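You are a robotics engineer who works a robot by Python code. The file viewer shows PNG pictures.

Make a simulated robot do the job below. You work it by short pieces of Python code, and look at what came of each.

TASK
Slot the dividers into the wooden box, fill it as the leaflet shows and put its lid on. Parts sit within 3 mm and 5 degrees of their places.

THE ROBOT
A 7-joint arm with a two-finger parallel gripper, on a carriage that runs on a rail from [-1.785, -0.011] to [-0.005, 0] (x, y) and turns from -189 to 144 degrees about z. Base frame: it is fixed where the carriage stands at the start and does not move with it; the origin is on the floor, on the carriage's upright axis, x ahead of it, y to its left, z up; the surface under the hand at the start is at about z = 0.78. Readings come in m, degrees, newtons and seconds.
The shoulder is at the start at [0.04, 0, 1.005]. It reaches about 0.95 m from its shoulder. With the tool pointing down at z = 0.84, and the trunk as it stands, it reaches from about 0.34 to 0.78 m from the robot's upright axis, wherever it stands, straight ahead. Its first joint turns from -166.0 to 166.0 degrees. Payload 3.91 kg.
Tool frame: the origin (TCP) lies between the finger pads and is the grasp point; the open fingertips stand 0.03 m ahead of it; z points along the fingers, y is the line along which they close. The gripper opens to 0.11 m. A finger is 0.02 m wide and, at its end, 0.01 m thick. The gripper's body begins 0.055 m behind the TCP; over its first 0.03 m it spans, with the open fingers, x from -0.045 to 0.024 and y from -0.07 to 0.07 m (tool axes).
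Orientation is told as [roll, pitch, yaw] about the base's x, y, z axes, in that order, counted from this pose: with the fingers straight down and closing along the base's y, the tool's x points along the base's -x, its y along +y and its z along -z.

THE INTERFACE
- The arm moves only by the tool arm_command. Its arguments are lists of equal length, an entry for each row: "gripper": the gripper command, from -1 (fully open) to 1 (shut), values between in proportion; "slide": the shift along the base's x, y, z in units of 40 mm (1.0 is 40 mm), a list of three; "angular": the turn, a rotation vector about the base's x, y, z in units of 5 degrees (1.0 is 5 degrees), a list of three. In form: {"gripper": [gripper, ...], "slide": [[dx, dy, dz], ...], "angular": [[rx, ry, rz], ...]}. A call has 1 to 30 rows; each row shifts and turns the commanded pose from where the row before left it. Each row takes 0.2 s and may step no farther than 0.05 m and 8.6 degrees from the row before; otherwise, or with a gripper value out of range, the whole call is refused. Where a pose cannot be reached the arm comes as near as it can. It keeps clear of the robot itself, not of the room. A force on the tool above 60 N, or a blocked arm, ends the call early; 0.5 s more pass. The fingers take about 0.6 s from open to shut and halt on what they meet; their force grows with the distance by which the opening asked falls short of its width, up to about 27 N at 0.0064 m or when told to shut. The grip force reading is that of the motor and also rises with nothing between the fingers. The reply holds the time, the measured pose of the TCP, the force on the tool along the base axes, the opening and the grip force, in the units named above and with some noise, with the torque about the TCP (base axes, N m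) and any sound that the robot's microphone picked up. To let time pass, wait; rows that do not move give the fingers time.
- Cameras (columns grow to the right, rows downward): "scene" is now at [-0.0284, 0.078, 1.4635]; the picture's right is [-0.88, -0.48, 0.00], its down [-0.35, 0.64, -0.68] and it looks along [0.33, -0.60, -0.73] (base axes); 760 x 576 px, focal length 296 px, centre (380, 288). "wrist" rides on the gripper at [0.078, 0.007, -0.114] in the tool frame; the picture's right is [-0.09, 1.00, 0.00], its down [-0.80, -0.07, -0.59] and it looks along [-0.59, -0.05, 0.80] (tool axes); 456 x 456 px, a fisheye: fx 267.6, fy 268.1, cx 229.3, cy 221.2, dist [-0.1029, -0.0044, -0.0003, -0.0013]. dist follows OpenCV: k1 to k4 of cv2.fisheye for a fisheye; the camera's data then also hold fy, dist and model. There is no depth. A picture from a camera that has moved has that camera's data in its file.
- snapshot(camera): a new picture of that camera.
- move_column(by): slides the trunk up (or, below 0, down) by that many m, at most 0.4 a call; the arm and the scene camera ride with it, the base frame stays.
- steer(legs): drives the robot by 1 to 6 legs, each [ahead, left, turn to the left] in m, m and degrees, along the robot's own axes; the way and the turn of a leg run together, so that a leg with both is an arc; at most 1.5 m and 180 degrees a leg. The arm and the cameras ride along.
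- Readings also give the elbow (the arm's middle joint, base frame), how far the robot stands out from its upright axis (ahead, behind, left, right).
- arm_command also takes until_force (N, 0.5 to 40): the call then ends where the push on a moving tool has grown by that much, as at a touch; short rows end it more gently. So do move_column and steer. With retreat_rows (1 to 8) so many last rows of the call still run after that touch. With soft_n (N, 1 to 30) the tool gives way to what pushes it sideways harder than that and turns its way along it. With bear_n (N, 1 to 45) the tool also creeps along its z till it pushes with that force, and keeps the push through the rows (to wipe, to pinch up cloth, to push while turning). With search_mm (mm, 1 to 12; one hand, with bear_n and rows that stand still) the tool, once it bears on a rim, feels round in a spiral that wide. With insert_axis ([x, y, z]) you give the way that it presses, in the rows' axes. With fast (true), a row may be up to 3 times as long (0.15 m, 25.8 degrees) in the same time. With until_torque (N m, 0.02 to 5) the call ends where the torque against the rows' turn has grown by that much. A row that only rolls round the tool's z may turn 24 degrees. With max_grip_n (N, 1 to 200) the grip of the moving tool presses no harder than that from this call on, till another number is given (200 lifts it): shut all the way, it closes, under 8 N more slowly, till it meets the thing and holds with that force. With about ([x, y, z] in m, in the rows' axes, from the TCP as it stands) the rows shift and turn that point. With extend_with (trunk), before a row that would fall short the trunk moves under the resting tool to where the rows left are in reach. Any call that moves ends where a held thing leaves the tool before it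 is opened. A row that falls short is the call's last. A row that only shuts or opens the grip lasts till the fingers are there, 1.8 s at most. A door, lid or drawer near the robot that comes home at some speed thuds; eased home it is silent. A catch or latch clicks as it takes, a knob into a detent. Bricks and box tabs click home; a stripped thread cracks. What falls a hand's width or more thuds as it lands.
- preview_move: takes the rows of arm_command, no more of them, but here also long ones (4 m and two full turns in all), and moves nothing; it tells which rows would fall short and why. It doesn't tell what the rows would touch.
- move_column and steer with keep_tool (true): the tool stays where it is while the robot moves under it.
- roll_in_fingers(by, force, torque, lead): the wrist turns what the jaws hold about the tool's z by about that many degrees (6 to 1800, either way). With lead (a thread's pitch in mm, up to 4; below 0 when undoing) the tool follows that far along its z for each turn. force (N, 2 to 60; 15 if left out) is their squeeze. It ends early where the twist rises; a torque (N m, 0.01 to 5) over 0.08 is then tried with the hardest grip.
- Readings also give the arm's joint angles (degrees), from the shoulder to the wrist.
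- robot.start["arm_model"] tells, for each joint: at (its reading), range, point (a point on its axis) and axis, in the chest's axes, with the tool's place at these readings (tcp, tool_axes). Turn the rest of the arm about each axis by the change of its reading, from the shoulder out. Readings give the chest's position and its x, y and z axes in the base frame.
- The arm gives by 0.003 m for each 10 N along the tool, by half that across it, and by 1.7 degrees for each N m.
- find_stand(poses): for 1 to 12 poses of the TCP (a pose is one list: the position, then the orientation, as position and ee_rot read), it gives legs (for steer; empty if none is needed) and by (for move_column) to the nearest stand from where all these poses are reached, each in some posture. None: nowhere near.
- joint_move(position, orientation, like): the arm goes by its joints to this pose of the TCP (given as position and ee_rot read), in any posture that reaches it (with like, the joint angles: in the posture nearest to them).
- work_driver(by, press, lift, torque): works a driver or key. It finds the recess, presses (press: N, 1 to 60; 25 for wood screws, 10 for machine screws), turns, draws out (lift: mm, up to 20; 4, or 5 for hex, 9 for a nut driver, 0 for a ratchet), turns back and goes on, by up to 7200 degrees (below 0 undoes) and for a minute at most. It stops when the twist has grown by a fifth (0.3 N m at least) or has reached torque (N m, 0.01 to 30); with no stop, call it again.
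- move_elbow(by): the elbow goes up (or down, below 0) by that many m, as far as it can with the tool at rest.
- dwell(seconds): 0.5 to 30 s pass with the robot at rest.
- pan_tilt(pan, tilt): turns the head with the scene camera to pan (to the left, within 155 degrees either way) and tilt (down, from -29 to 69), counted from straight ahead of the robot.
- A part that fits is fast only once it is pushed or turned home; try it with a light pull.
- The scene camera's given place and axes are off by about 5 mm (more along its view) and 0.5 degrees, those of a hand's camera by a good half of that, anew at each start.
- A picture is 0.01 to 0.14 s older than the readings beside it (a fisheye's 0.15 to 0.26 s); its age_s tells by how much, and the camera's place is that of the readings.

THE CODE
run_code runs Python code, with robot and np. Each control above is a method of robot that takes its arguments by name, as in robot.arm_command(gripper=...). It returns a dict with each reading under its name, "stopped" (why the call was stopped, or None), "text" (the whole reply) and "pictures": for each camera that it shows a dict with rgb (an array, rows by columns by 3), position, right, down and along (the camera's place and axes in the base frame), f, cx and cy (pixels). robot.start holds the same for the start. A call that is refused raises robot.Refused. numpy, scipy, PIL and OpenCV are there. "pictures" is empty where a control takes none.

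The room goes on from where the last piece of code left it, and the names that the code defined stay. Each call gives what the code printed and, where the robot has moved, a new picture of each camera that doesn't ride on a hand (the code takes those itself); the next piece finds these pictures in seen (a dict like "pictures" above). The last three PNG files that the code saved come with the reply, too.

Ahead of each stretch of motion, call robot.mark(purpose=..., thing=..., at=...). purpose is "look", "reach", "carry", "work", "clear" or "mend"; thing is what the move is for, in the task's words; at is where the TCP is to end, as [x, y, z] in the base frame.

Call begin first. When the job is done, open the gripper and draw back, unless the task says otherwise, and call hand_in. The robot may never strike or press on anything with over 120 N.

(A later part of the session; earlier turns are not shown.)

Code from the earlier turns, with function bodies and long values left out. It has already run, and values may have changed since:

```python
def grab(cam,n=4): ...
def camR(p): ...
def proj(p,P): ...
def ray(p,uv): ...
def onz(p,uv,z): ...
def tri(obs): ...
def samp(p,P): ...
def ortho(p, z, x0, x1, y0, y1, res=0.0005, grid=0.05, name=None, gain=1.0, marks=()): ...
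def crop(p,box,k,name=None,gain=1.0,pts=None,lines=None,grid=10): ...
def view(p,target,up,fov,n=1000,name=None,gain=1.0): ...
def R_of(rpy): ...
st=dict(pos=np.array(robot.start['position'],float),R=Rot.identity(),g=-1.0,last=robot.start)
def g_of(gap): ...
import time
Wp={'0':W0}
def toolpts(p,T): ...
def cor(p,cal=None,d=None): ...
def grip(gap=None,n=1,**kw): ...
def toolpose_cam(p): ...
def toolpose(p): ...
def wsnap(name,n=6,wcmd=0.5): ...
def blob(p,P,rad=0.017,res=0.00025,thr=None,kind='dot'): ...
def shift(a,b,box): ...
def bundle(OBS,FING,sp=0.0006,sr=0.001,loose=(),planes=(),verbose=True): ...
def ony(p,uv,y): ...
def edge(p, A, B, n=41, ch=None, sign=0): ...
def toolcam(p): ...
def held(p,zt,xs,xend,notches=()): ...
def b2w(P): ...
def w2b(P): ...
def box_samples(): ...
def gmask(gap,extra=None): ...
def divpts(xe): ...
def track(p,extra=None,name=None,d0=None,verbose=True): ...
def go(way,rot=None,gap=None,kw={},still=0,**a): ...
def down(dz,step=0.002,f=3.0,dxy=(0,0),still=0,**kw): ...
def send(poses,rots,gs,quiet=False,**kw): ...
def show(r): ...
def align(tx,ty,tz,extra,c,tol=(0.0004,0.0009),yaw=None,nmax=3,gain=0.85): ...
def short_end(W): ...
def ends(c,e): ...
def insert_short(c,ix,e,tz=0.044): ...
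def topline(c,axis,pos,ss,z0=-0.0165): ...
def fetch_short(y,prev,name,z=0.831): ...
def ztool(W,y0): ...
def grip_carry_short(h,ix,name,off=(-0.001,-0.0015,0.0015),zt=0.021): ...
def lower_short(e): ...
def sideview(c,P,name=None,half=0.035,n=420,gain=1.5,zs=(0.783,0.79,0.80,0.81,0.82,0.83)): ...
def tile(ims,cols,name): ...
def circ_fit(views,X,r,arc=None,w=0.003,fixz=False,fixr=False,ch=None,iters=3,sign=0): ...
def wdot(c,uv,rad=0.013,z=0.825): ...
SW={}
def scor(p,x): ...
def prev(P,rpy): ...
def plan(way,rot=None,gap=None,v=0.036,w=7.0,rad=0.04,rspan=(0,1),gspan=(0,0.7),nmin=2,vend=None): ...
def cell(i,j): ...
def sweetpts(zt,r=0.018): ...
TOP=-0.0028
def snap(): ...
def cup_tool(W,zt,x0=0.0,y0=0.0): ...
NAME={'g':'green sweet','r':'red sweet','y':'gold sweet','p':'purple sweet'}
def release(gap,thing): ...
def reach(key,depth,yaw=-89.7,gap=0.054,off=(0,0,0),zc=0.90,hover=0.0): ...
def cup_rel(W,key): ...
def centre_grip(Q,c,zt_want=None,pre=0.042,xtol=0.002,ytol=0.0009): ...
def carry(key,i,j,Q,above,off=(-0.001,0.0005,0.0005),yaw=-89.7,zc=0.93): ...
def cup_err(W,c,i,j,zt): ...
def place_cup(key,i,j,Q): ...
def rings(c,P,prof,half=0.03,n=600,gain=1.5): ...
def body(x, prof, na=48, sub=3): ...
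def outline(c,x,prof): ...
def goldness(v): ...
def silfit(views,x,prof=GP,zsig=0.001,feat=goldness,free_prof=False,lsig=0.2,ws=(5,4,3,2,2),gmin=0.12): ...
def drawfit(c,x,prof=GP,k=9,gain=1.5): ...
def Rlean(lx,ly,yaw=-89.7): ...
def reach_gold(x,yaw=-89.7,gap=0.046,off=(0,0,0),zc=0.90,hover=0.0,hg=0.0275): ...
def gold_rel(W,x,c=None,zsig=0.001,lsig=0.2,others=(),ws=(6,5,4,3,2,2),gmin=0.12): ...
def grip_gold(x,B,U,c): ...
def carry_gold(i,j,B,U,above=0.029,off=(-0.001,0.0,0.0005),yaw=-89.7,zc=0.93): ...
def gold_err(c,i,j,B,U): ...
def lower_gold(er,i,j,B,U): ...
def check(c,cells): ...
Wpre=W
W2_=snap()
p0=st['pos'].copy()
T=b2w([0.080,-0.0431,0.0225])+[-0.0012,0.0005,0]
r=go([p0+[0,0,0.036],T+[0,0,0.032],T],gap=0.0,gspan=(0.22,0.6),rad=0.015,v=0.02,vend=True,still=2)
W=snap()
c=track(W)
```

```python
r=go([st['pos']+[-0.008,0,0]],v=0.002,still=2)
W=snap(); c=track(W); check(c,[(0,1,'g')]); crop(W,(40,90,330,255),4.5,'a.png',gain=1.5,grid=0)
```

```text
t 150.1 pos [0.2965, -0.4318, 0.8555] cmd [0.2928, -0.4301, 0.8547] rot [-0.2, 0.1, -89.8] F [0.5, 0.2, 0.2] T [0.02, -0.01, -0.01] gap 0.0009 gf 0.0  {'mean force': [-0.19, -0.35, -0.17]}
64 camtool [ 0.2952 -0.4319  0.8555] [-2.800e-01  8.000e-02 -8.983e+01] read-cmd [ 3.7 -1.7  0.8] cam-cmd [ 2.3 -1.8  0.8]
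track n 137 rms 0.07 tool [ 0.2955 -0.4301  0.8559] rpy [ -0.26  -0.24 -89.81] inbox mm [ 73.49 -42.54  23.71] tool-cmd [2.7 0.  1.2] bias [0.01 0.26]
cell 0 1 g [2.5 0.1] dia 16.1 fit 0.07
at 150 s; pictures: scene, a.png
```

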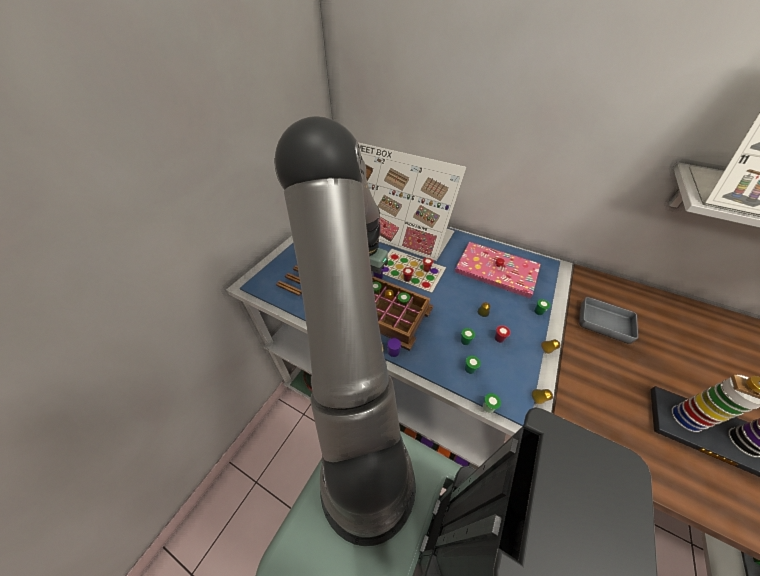

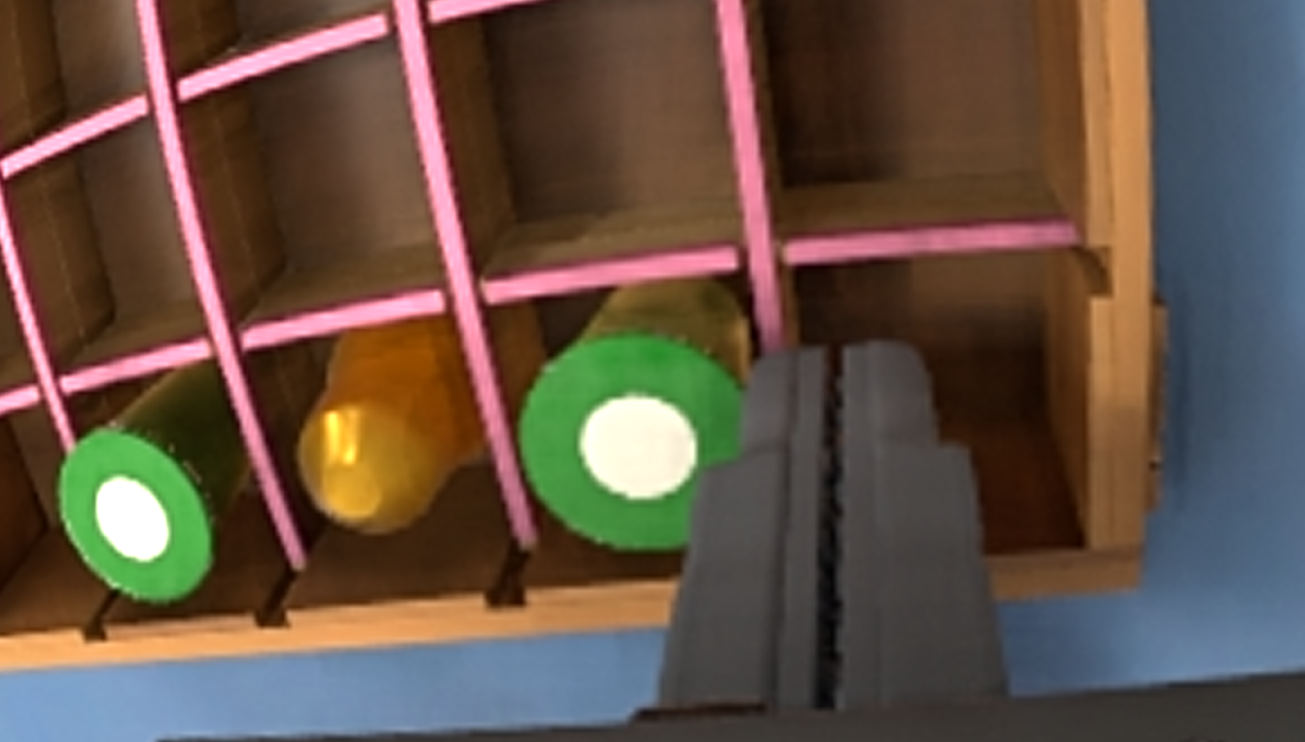

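```python
r=go([st['pos']+[-0.0023,0,-0.0005]],v=0.001,still=2)
W=snap(); c=track(W); check(c,[(0,1,'g')])
```

```text
t 151.6 pos [0.2933, -0.4333, 0.8543] cmd [0.2905, -0.4301, 0.8542] rot [-0.2, 0.1, -89.8] F [0.0, 0.4, 0.3] T [0.03, 0.02, -0.05] gap 0.0009 gf 0.0  {'mean force': [0.28, -0.17, 0.4]}
65 camtool [ 0.2925 -0.432   0.8535] [ -0.24   0.17 -89.7 ] read-cmd [ 2.8 -3.2  0.1] cam-cmd [ 2.  -1.9 -0.7]
track n 135 rms 0.09 tool [ 0.2935 -0.4311  0.8547] rpy [ -0.33  -0.19 -89.79] inbox mm [ 71.51 -43.62  22.48] tool-cmd [ 3.  -1.1  0.5] bias [0.03 0.2 ]
cell 0 1 g [ 0.5 -0.3] dia 16.1 fit 0.05
at 152 s; pictures: scene
```

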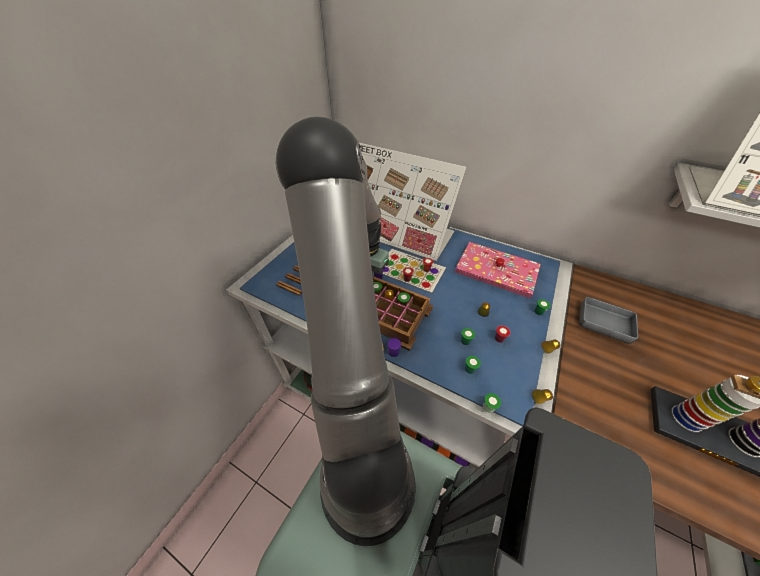

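```python
robot.mark(purpose='mend',thing='green sweet',at=b2w([-0.071,-0.0431,0.022]).tolist())
p0=st['pos'].copy(); T=b2w([-0.0785,-0.0436,0.0225])+[-0.0018,0.0,0]
r=go([p0+[0.005,0,0.003],p0+[0.005,0,0.034],T+[0,0,0.034],T],rad=0.018,v=0.025,vend=True,still=2)
W=snap(); c=track(W); check(c,[(0,1,'g'),(0,3,'g')]); crop(W,(130,90,420,255),4.5,'a.png',gain=1.5,grid=0)
```

```text
t 154.9 pos [0.1435, -0.4336, 0.8569] cmd [0.1417, -0.4319, 0.8547] rot [-0.2, 0.1, -89.8] F [0.2, 0.0, 0.0] T [0.02, 0.01, 0.04] gap 0.0009 gf 0.0  {'mean force': [0.14, 0.17, 0.23]}
66 camtool [ 0.1442 -0.432   0.8553] [-2.90e-01  2.00e-02 -8.98e+01] read-cmd [ 1.8 -1.7  2.2] cam-cmd [ 2.5 -0.1  0.6]
track n 109 rms 0.07 tool [ 0.1439 -0.4322  0.8561] rpy [-2.600e-01  4.000e-02 -8.982e+01] inbox mm [-78.09 -43.92  23.88] tool-cmd [ 2.2 -0.3  1.4] bias [0.03 0.18]
cell 0 1 g [-0.1 -0.4] dia 16.1 fit 0.04
cell 0 3 g [-3.1 -0.8] dia 16.0 fit 0.07
at 155 s; pictures: scene, a.png
```

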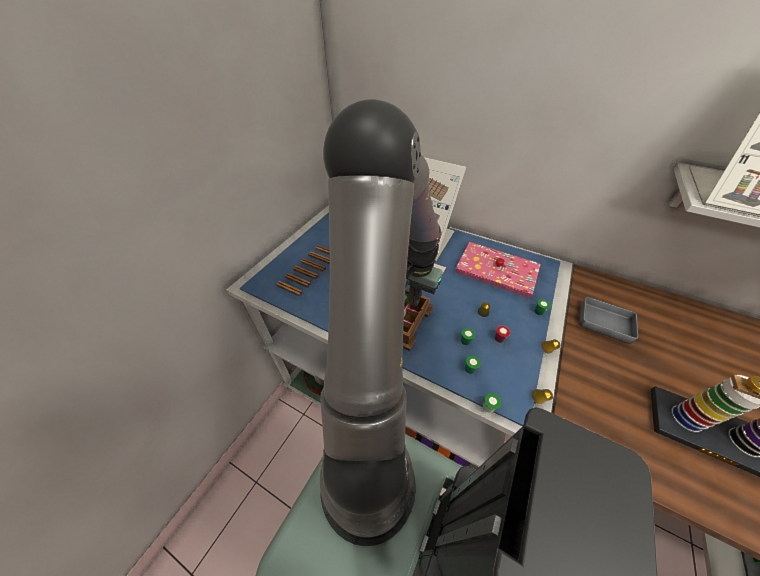

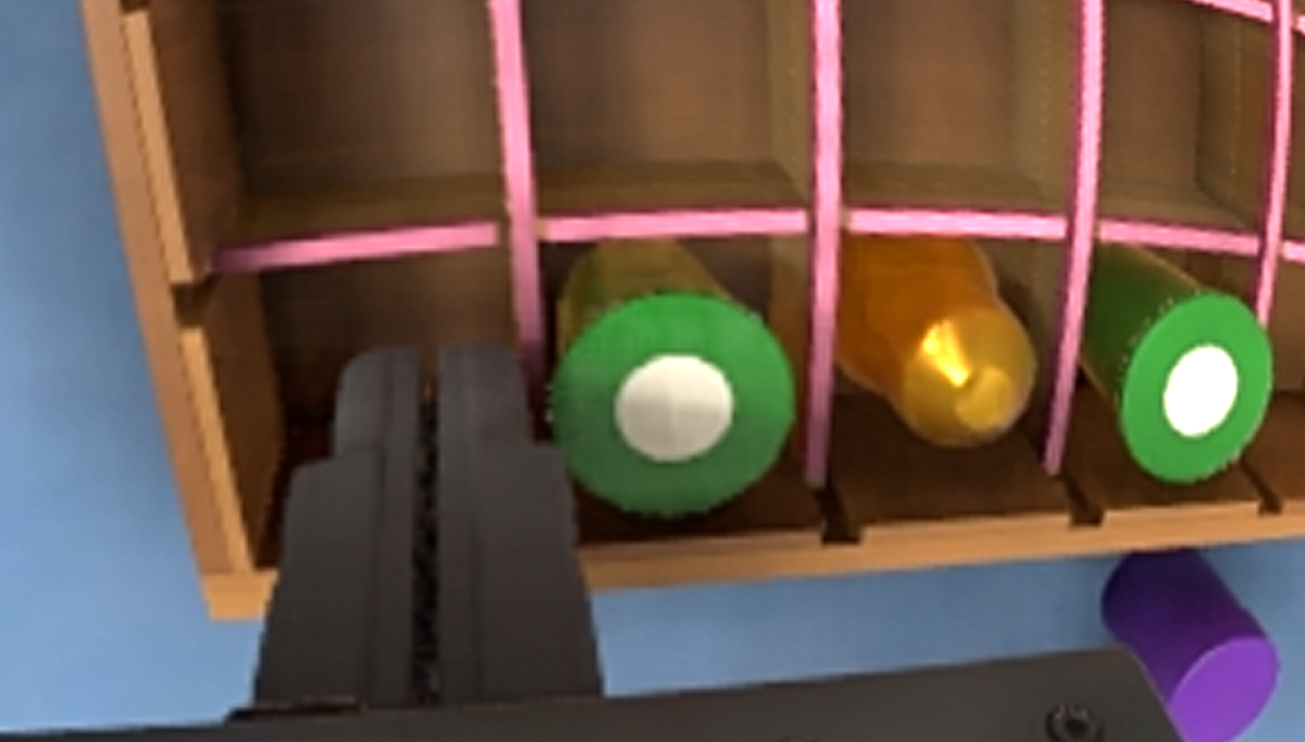

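```python
r=go([st['pos']+[0.0072,0,-0.0012]],v=0.002,still=2)
W=snap(); c=track(W); check(c,[(0,1,'g'),(0,3,'g')])
```

```text
t 156.6 pos [0.1524, -0.4344, 0.8527] cmd [0.1489, -0.4319, 0.8535] rot [-0.2, 0.1, -89.8] F [0.2, 0.0, 0.7] T [0.01, -0.02, 0.01] gap 0.0009 gf 0.1  {'mean force': [-0.2, 0.3, 0.32]}
67 camtool [ 0.1516 -0.4339  0.8535] [ -0.23   0.11 -89.82] read-cmd [ 3.5 -2.5 -0.8] cam-cmd [ 2.7 -2.  -0. ]
track n 109 rms 0.08 tool [ 0.151  -0.4326  0.8536] rpy [-2.500e-01  8.000e-02 -8.985e+01] inbox mm [-70.99 -44.28  21.44] tool-cmd [ 2.1 -0.6  0.1] bias [0.05 0.21]
cell 0 1 g [-0.2 -0.3] dia 16.1 fit 0.04
cell 0 3 g [-0.5 -0.7] dia 16.0 fit 0.05
at 157 s; pictures: scene
```

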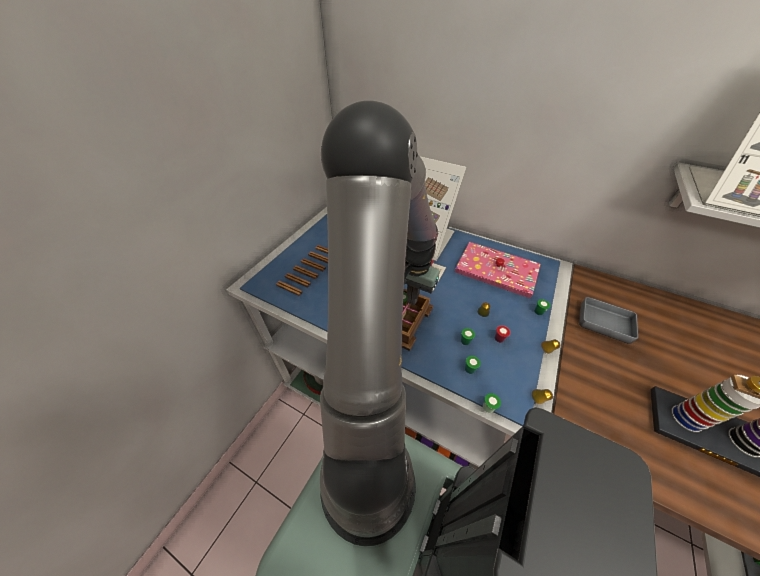

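```python
def reach(key,depth,yaw=-89.7,gap=0.054,off=(0,0,0),zc=0.90,hover=0.0,pre=None):
    P=SW[key]+[0,0,0.03-depth]+np.array(off)
    robot.mark(purpose='reach',thing=NAME[key[0]],at=P.tolist())
    p0=st['pos'].copy(); way=[]
    if pre is not None: p0=p0+pre; way=[p0]
    L=np.linalg.norm((P-p0)[:2])+(zc-p0[2])+(zc-P[2]-hover); s0=(0.876-p0[2])/L if p0[2]<0.876 else 0
    r=go(way+[(p0[0],p0[1],zc),(P[0],P[1],zc),P+[0,0,hover]],rot=[0,0,yaw],gap=gap,gspan=(s0+0.03,0.7),rspan=(s0+0.03,1-0.04/L),rad=0.03,still=2,vend=True,v=0.034)
    W=snap(); crop(W,(0,0,456,260),2.5,'a.png',gain=1.3,grid=0); return W
W=reach('rA',0.0035,off=(-0.0015,0.0015,-0.0005),pre=np.array([-0.004,0,0.003])); Q,c=cup_rel(W,'rA')
```

```text
t 159.3 pos [0.214, -0.5381, 0.8508] cmd [0.2107, -0.5366, 0.851] rot [-0.2, 0.0, -89.8] F [0.2, 0.0, -0.9] T [0.02, 0.01, -0.04] gap 0.0542 gf 0.1  {'mean force': [0.14, -0.04, 0.38]}
68 camtool [ 0.2144 -0.5398  0.851 ] [ -0.31   0.09 -89.66] read-cmd [ 3.3 -1.5 -0.2] cam-cmd [ 3.7 -3.2  0. ]
by arm [-0.8 -2.2 26.1] by size [-0.  -2.1 24.7] d 16.24
at 159 s; pictures: scene, a.png
```

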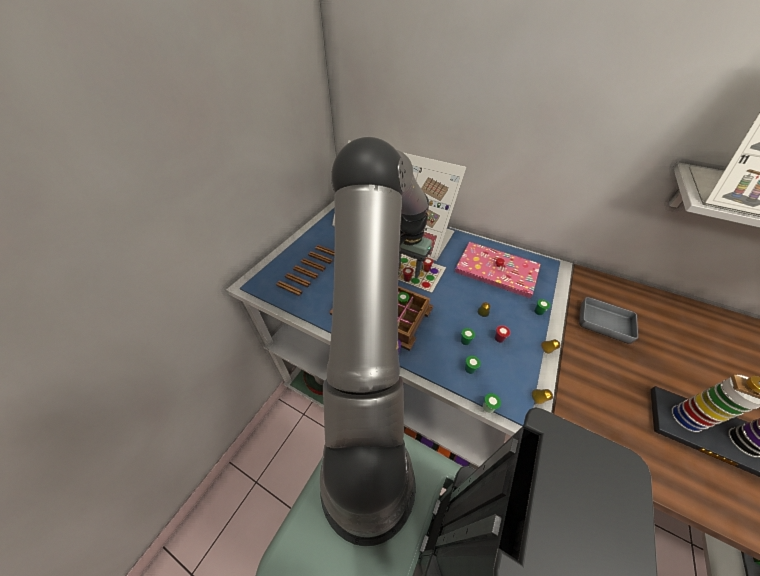

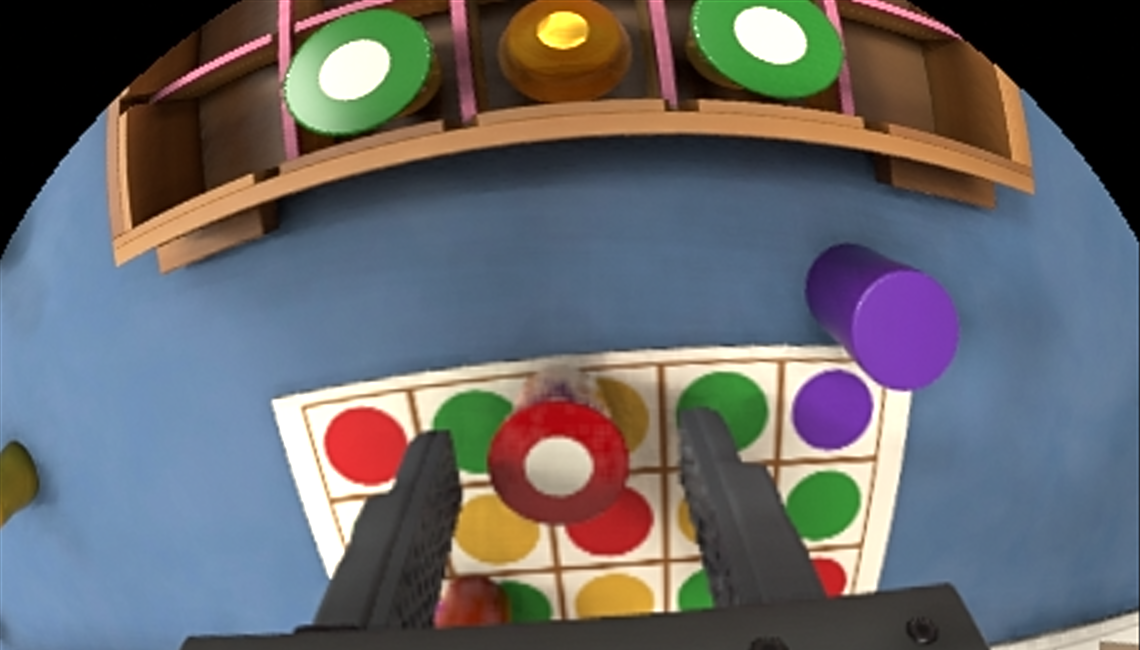

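```python
Q=centre_grip(Q,c,zt_want=0.0262); show(st['last'])
W,c=carry('rA',0,0,Q,0.038-Q[2]-TOP,off=(-0.002,0.0005,0)); er=cup_err(W,c,0,0,Q[2])
crop(W,(160,120,290,240),7,'b.png',gain=1.6,grid=0)
```

```text
t 161.6 pos [0.214, -0.5393, 0.851] cmd [0.2087, -0.5366, 0.851] rot [-0.2, 0.0, -89.8] F [0.9, -0.7, 0.1] T [0.03, -0.02, -0.03] gap 0.0329 gf 7.4  {'mean force': [-0.13, -0.09, -0.02]}
t 161.6 pos [0.214, -0.5393, 0.851] cmd [0.2087, -0.5366, 0.851] rot [-0.2, 0.0, -89.8] F [0.9, -0.7, 0.1] T [0.03, -0.02, -0.03] gap 0.0329 gf 7.4  {'mean force': [-0.13, -0.09, -0.02]}
t 165.1 pos [0.3075, -0.4326, 0.873] cmd [0.3062, -0.4296, 0.8702] rot [-0.2, 0.0, -89.8] F [0.9, -0.8, 0.1] T [-0.06, -0.01, -0.01] gap 0.0332 gf 8.0  {'mean force': [-0.06, 0.29, -0.16]}
69 camtool [ 0.3082 -0.4315  0.8703] [-3.000e-01 -6.000e-02 -8.977e+01] read-cmd [ 1.3 -3.   2.8] cam-cmd [ 2.  -1.9  0.1]
track n 137 rms 0.08 tool [ 0.3083 -0.4301  0.8716] rpy [ -0.26  -0.26 -89.77] inbox mm [ 86.27 -42.63  39.4 ] tool-cmd [ 2.1 -0.4  1.4] bias [0.04 0.21]
in hand [-0.1 -0.1 25.4] d 16.12 err [-0.2  0.3 14. ]
at 165 s; pictures: scene, a.png, b.png
```

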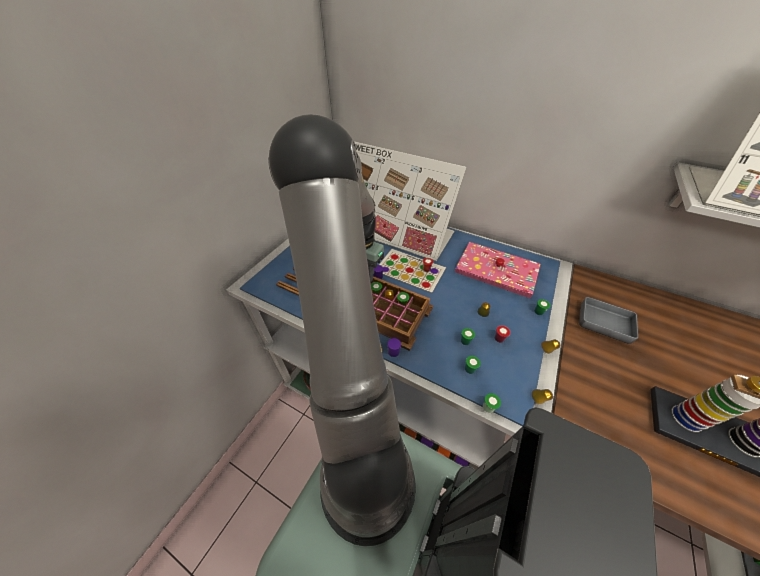

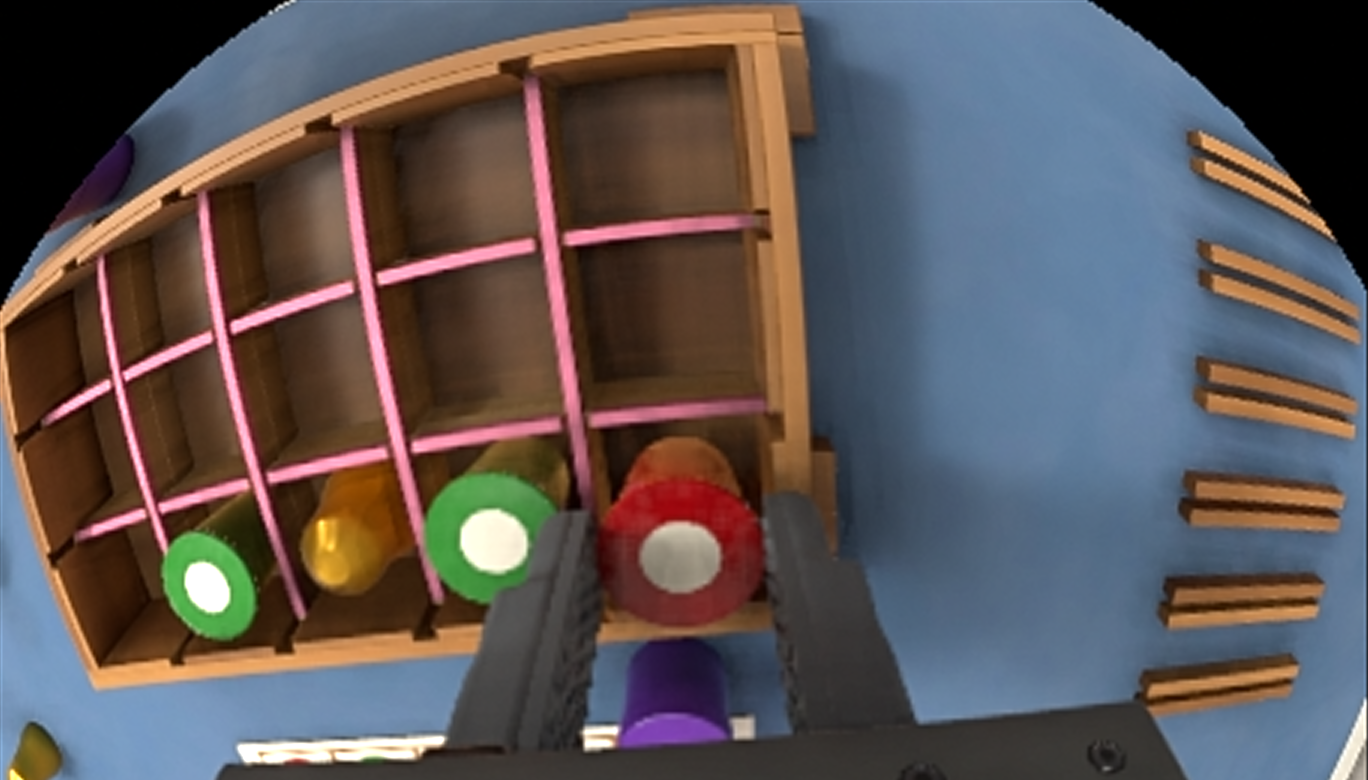

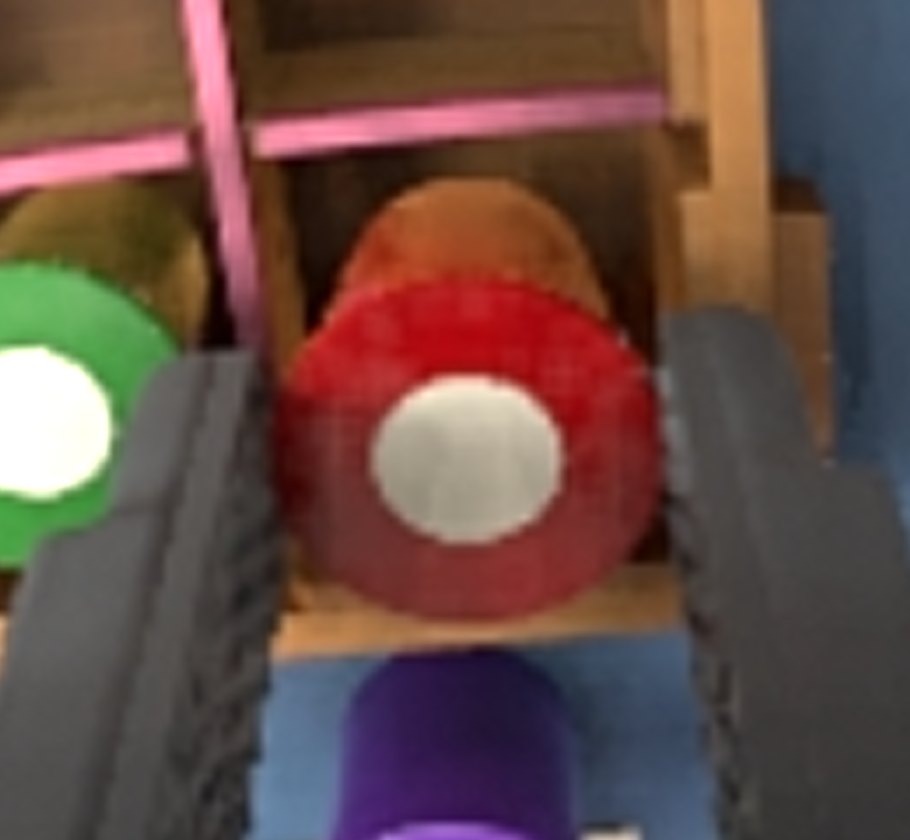

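```python
def foot(W,Q,r=0.0122,H=0.0383,arc=(-65,65)):
    q=toolcam(W); x,e=circ_fit([q],[Q[0],Q[1],Q[2]+H],r,arc=arc,fixz=True,fixr=True,w=0.003); print('foot - top',((x[:2]-Q[:2])*1e3).round(1),'fit %.2f'%e); return x[:3]
for n,z in(('52',0.0213),('55',0.0209),('54',0.0209),('69',0.0254)):
    Qq,_=cup_tool(Wp[n],z); foot(Wp[n],Qq)
```

```text
foot - top [-0.4  0. ] fit 0.13
foot - top [-0.4 -0.2] fit 0.22
foot - top [-0.5 -0.1] fit 0.07
foot - top [-0.2  0.1] fit 0.10
at 165 s; pictures: none, as the robot has not moved
```

```python
r=down(0.0105,step=0.002,f=2.0)
W=snap(); c=track(W,sweetpts(Q[2])); er=cup_err(W,c,0,0,Q[2])
if np.abs(er[:2]).max()<0.0012:
    r=release(0.05,'red sweet'); show(r)
    W=snap(); c=track(W); check(c,[(0,0,'r'),(0,1,'g'),(0,3,'g')]); crop(W,(40,90,330,255),4.5,'a.png',gain=1.5,grid=0)
```

```text
t 166.6 pos [0.3083, -0.4314, 0.8656] cmd [0.3062, -0.4296, 0.8656] rot [-0.1, 0.0, -89.7] F [0.3, -0.1, 0.3] T [0.0, -0.02, 0.05] gap 0.0332 gf 8.2 STOP stopped in row 5: the force on the tool changed by as much as was asked; th {}
70 camtool [ 0.3076 -0.4315  0.8659] [-2.500e-01  8.000e-02 -8.965e+01] read-cmd [ 2.1 -1.8  0. ] cam-cmd [ 1.4 -1.9  0.3]
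track n 127 rms 0.08 tool [ 0.3082 -0.4302  0.8652] rpy [ -0.17  -0.25 -89.75] inbox mm [ 86.19 -42.79  33.04] tool-cmd [ 2.  -0.6 -0.4] bias [0.02 0.23]
in hand [-0.1 -0.1 25.4] d 16.12 err [-0.2  0.1  7.6]
t 167.2 pos [0.3082, -0.4327, 0.8658] cmd [0.3062, -0.4296, 0.8656] rot [-0.1, 0.0, -89.7] F [0.5, 0.1, 0.2] T [-0.02, -0.02, -0.01] gap 0.0498 gf 0.0  {'mean force': [-0.2, 0.35, 0.0]}
71 camtool [ 0.3091 -0.4319  0.8638] [ -0.18   0.1  -89.67] read-cmd [ 2.  -3.1  0.2] cam-cmd [ 2.9 -2.3 -1.8]
track n 137 rms 0.08 tool [ 0.3086 -0.431   0.8652] rpy [ -0.18  -0.21 -89.71] inbox mm [ 86.61 -43.56  33.  ] tool-cmd [ 2.4 -1.4 -0.4] bias [0.03 0.18]
cell 0 0 r [-0.   0.2] dia 16.1 fit 0.05
cell 0 1 g [0.2 0.1] dia 15.2 fit 0.20
cell 0 3 g [ 0.3 -0.8] dia 16.1 fit 0.05
at 167 s; pictures: scene, a.png
```

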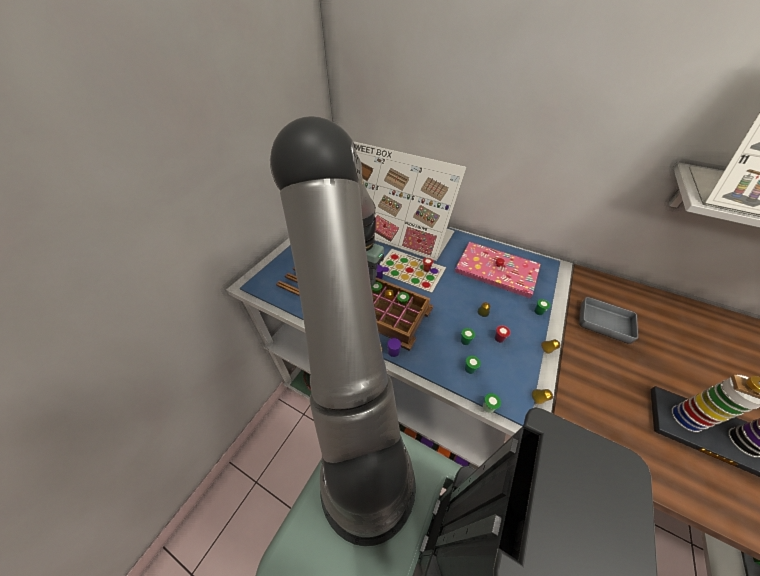

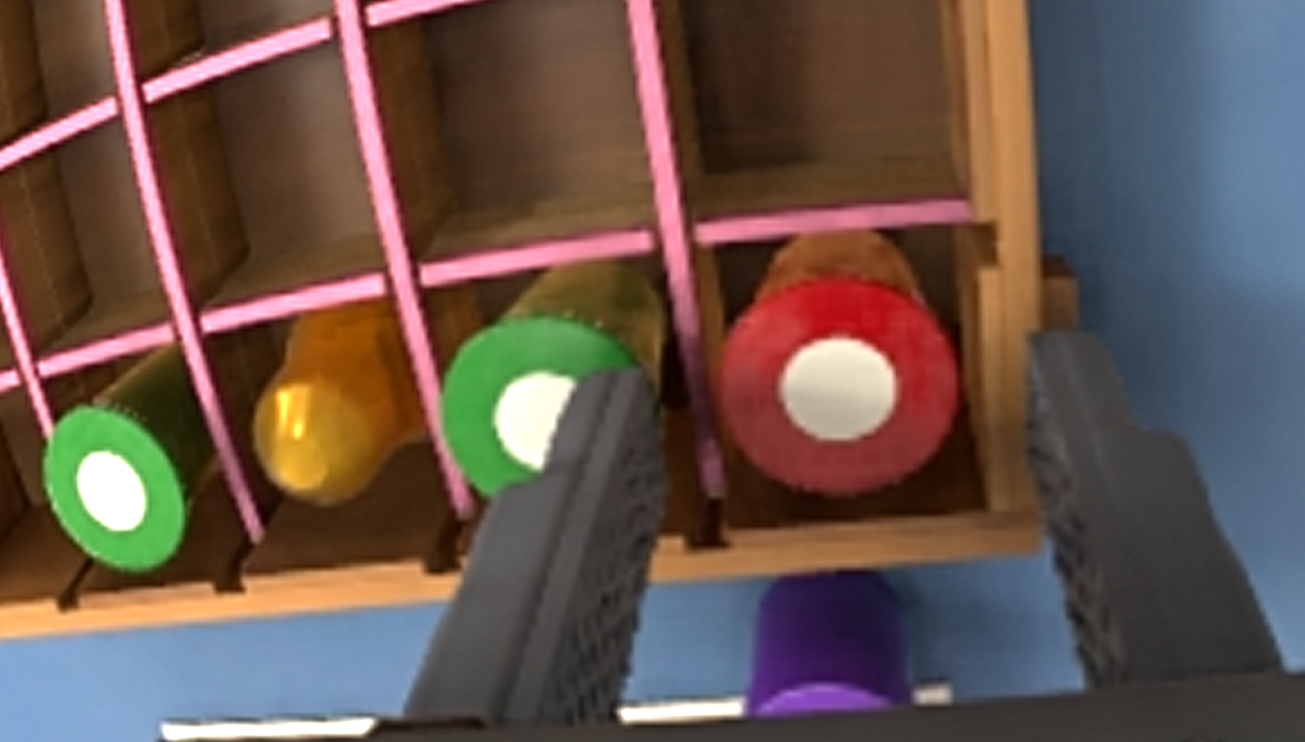

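```python
def pur_tool(W,zt,x0=0.0,y0=0.0,w=0.005):
    q=toolcam(W); q['mask']=gmask(W['gap']+0.003)
    x,e=circ_fit([q],[x0,y0,zt],0.016,fixz=True,w=w,iters=4)
    t=np.linspace(0,6.28,24); crop(q,(170,130,280,230),7,'b.png',gain=1.6,grid=0,pts=np.stack([x[0]+x[3]*np.cos(t),x[1]+x[3]*np.sin(t),np.full_like(t,zt)],-1))
    print('purple in tool',(x[:3]*1e3).round(1),'dia %.1f fit %.2f'%(x[3]*2e3,e)); return x[:3],2*x[3]
def pur_rel(W,key):
    c=cor(W); z=((SW[key]-c['t'])@c['Rt']); Q,d=pur_tool(W,z[2],z[0],z[1]); return Q,c
SW['pA'][2]=0.8245; SW['pB'][2]=0.8245
W=reach('pA',0.004,off=(-0.002,0.001,-0.0005),zc=0.89); Q,c=pur_rel(W,'pA')
```

```text
t 169.0 pos [0.3, -0.5074, 0.8483] cmd [0.2969, -0.5042, 0.85] rot [-0.1, 0.0, -89.7] F [0.1, -0.3, -1.2] T [0.0, 0.01, -0.02] gap 0.0543 gf 0.0  {'mean force': [0.24, 0.05, -0.39]}
72 camtool [ 0.2985 -0.5075  0.8474] [-1.10e-01  3.00e-02 -8.97e+01] read-cmd [ 3.1 -3.2 -1.7] cam-cmd [ 1.6 -3.3 -2.6]
purple in tool [ 0.9  0.9 24.6] dia 32.3 fit 0.12
at 169 s; pictures: scene, a.png, b.png
```

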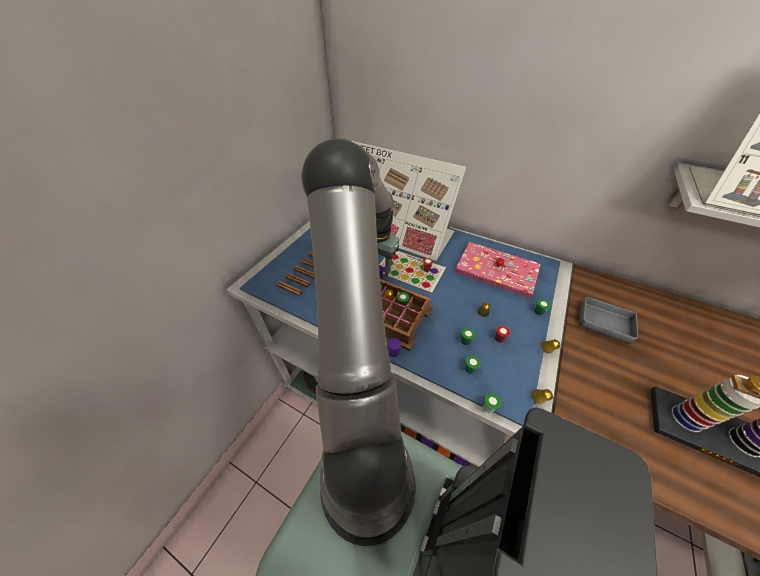

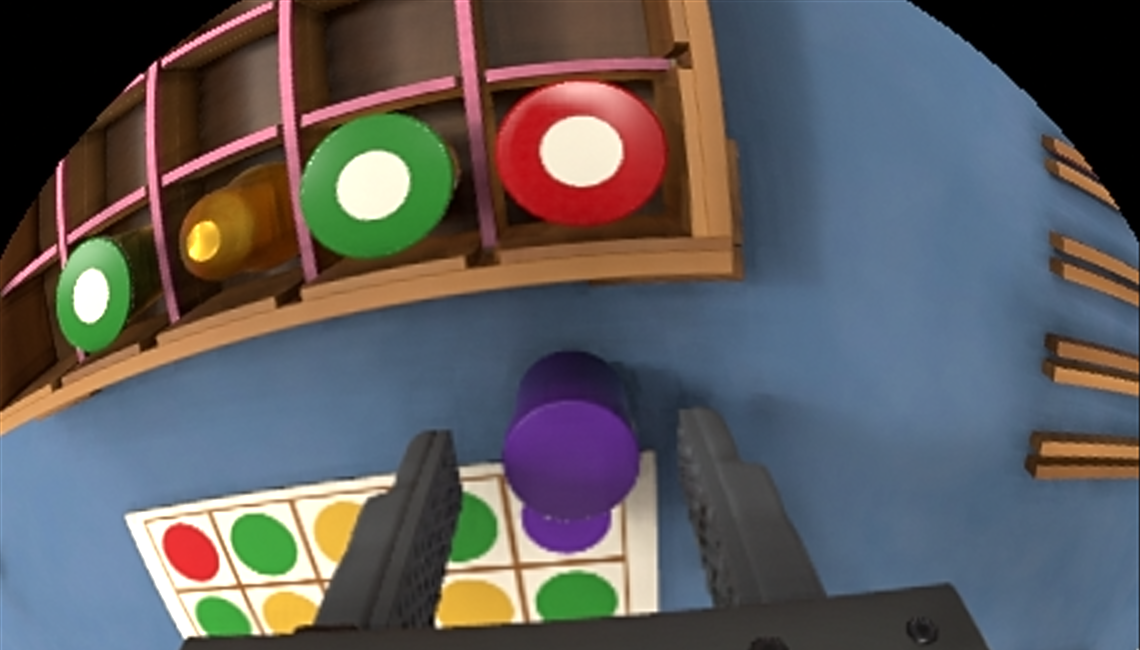

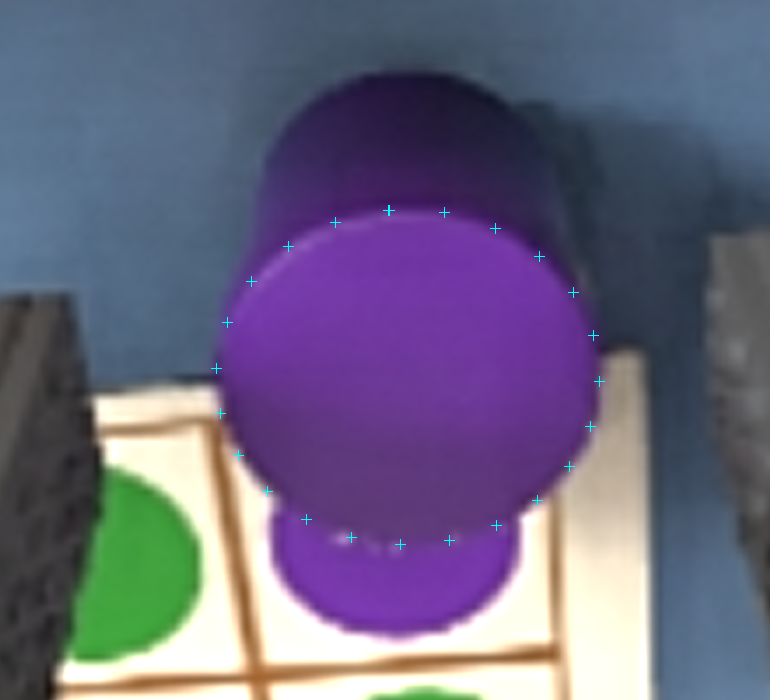

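```python
cc=track(W); print('by box',((SW['pA']-cc['t'])@cc['Rt']*1e3).round(1))
Q=centre_grip(Q,c,ytol=0.0015)
W,c=carry('pA',0,4,Q,0.044,off=(-0.002,0.0003,0))
def pur_err(W,c,i,j,Q):
    Q2,d=pur_tool(W,Q[2],Q[0],0,w=0.003); er=w2b(c['t']+c['Rt']@Q2)-cell(i,j); print('err',(er*1e3).round(1)); return er
er=pur_err(W,c,0,4,Q); Qq,_=pur_tool(W,Q[2],Q[0],0,w=0.003); foot(W,Qq,r=0.0155,H=0.038)
```

```text
track n 69 rms 0.05 tool [ 0.2987 -0.5058  0.8481] rpy [-1.100e-01  1.000e-02 -8.978e+01] inbox mm [  76.33 -118.29   15.86] tool-cmd [ 1.9 -1.6 -1.9] bias [0.07 0.21]
by box [ 0.6  0.2 23.6]
t 171.5 pos [0.2998, -0.5075, 0.8482] cmd [0.2969, -0.5042, 0.85] rot [-0.1, 0.0, -89.7] F [-0.3, -0.6, -0.5] T [-0.02, 0.03, -0.03] gap 0.0318 gf 8.4  {'mean force': [-0.07, 0.09, -0.01]}
t 174.7 pos [0.1371, -0.4348, 0.897] cmd [0.1338, -0.432, 0.898] rot [0.0, 0.3, -89.7] F [-0.6, -0.2, 0.2] T [0.01, -0.03, 0.01] gap 0.0318 gf 8.2  {'mean force': [-0.13, -0.36, -0.33]}
73 camtool [ 0.1362 -0.4341  0.8967] [ -0.09   0.32 -89.59] read-cmd [ 3.3 -2.8 -1. ] cam-cmd [ 2.3 -2.1 -1.3]
track n 150 rms 0.09 tool [ 0.1365 -0.4323  0.8969] rpy [ -0.29  -0.09 -89.76] inbox mm [-85.55 -43.97  64.66] tool-cmd [ 2.7 -0.3 -1.1] bias [-0.01  0.22]
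purple in tool [ 0.9 -0.2 24.6] dia 32.4 fit 0.10
err [ 0.3 -0.  40.1]
purple in tool [ 0.9 -0.2 24.6] dia 32.4 fit 0.10
foot - top [0.1 0.1] fit 0.07
at 175 s; pictures: scene, a.png, b.png
```

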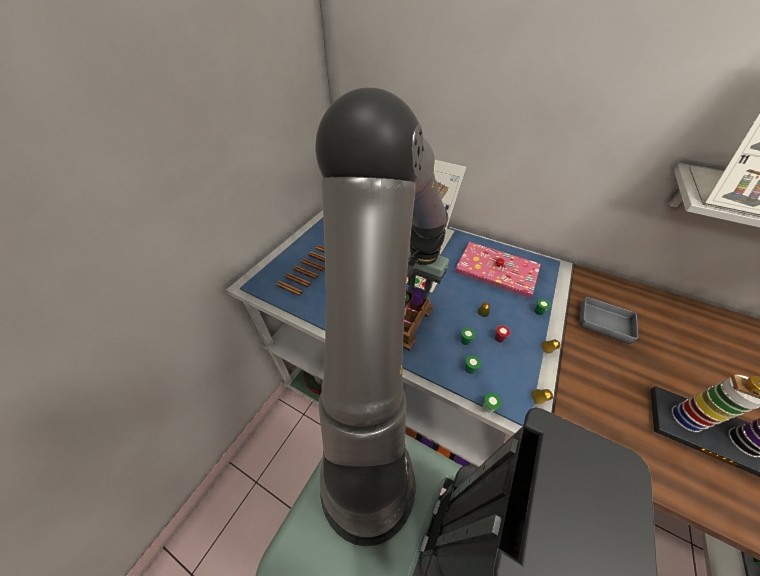

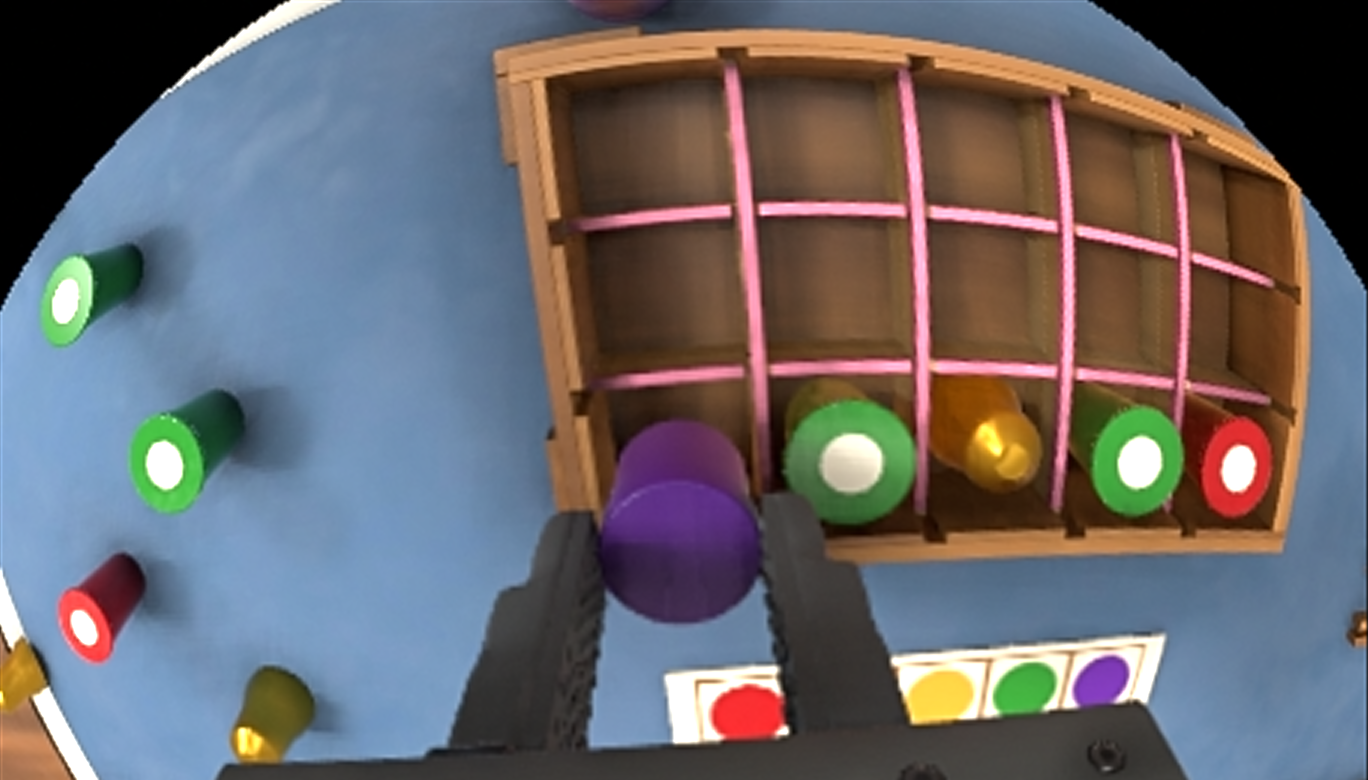

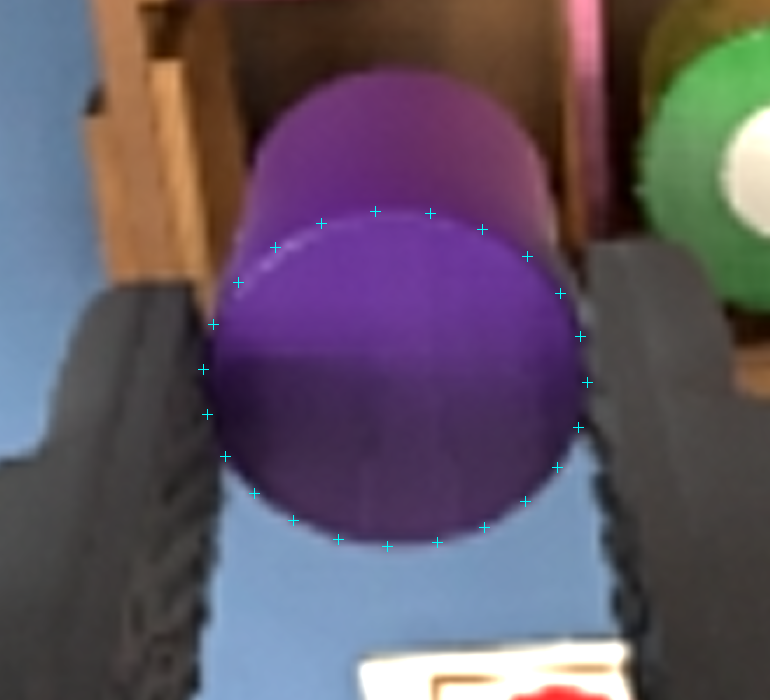

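```python
def lower_drop(c,er,errf,thing,ztip=0.0342,gap=0.05,tol=0.0013):
    dz=w2b(c['t'])[2]-ztip
    r=down(dz,step=0.004,f=2.5,dxy=-er[:2]*0.9 if np.abs(er[:2]).max()>0.0006 else (0,0),still=2)
    W=snap(); c=track(W,sweetpts(0.025)); er=errf(W,c)
    for k in range(2):
        if np.abs(er[:2]).max()<=tol: break
        go([st['pos']+[-er[0],-er[1],0]],still=2); W=snap(); c=track(W,sweetpts(0.025)); er=errf(W,c)
    if np.abs(er[:2]).max()<=tol+0.0003:
        r=release(gap,thing); W=snap(); c=track(W); crop(W,(0,0,456,260),3,'a.png',gain=1.4,grid=0)
    else: print('NOT RELEASED')
    return W,c
W,c=lower_drop(c,er,lambda W,c:pur_err(W,c,0,4,Q),'purple sweet')
check(c,[(0,4,'p'),(0,1,'g'),(0,0,'r')])
```

```text
t 176.9 pos [0.1379, -0.435, 0.8677] cmd [0.1338, -0.432, 0.8675] rot [-0.1, 0.3, -89.7] F [0.9, 0.2, 0.7] T [0.0, 0.0, -0.01] gap 0.0318 gf 8.1  {'mean force': [-0.1, -0.37, 0.18]}
74 camtool [ 0.1368 -0.4336  0.8674] [ -0.18   0.28 -89.71] read-cmd [ 4.1 -3.   0.2] cam-cmd [ 3.  -1.6 -0.1]
track n 114 rms 0.09 tool [ 0.1365 -0.4328  0.868 ] rpy [ -0.14   0.27 -89.79] inbox mm [-85.56 -44.48  35.77] tool-cmd [ 2.6 -0.8  0.5] bias [0.04 0.12]
purple in tool [ 0.8 -0.3 24.6] dia 32.5 fit 0.12
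err [ 0.3 -0.5 11.2]
75 camtool [ 0.1368 -0.4335  0.8674] [ -0.18   0.28 -89.72] read-cmd [ 4.1 -2.9  0.1] cam-cmd [ 3.  -1.5 -0.1]
track n 115 rms 0.09 tool [ 0.1363 -0.4328  0.8672] rpy [ -0.23   0.28 -89.83] inbox mm [-85.76 -44.42  35.01] tool-cmd [ 2.4 -0.7 -0.3] bias [0.06 0.2 ]
cell 0 4 p [ 0.3 -0.1] dia 32.5 fit 0.15
cell 0 1 g [-0.2 -0.4] dia 16.1 fit 0.05
cell 0 0 r [-0.8 -0. ] dia 16.1 fit 0.07
at 178 s; pictures: scene, b.png, a.png
```

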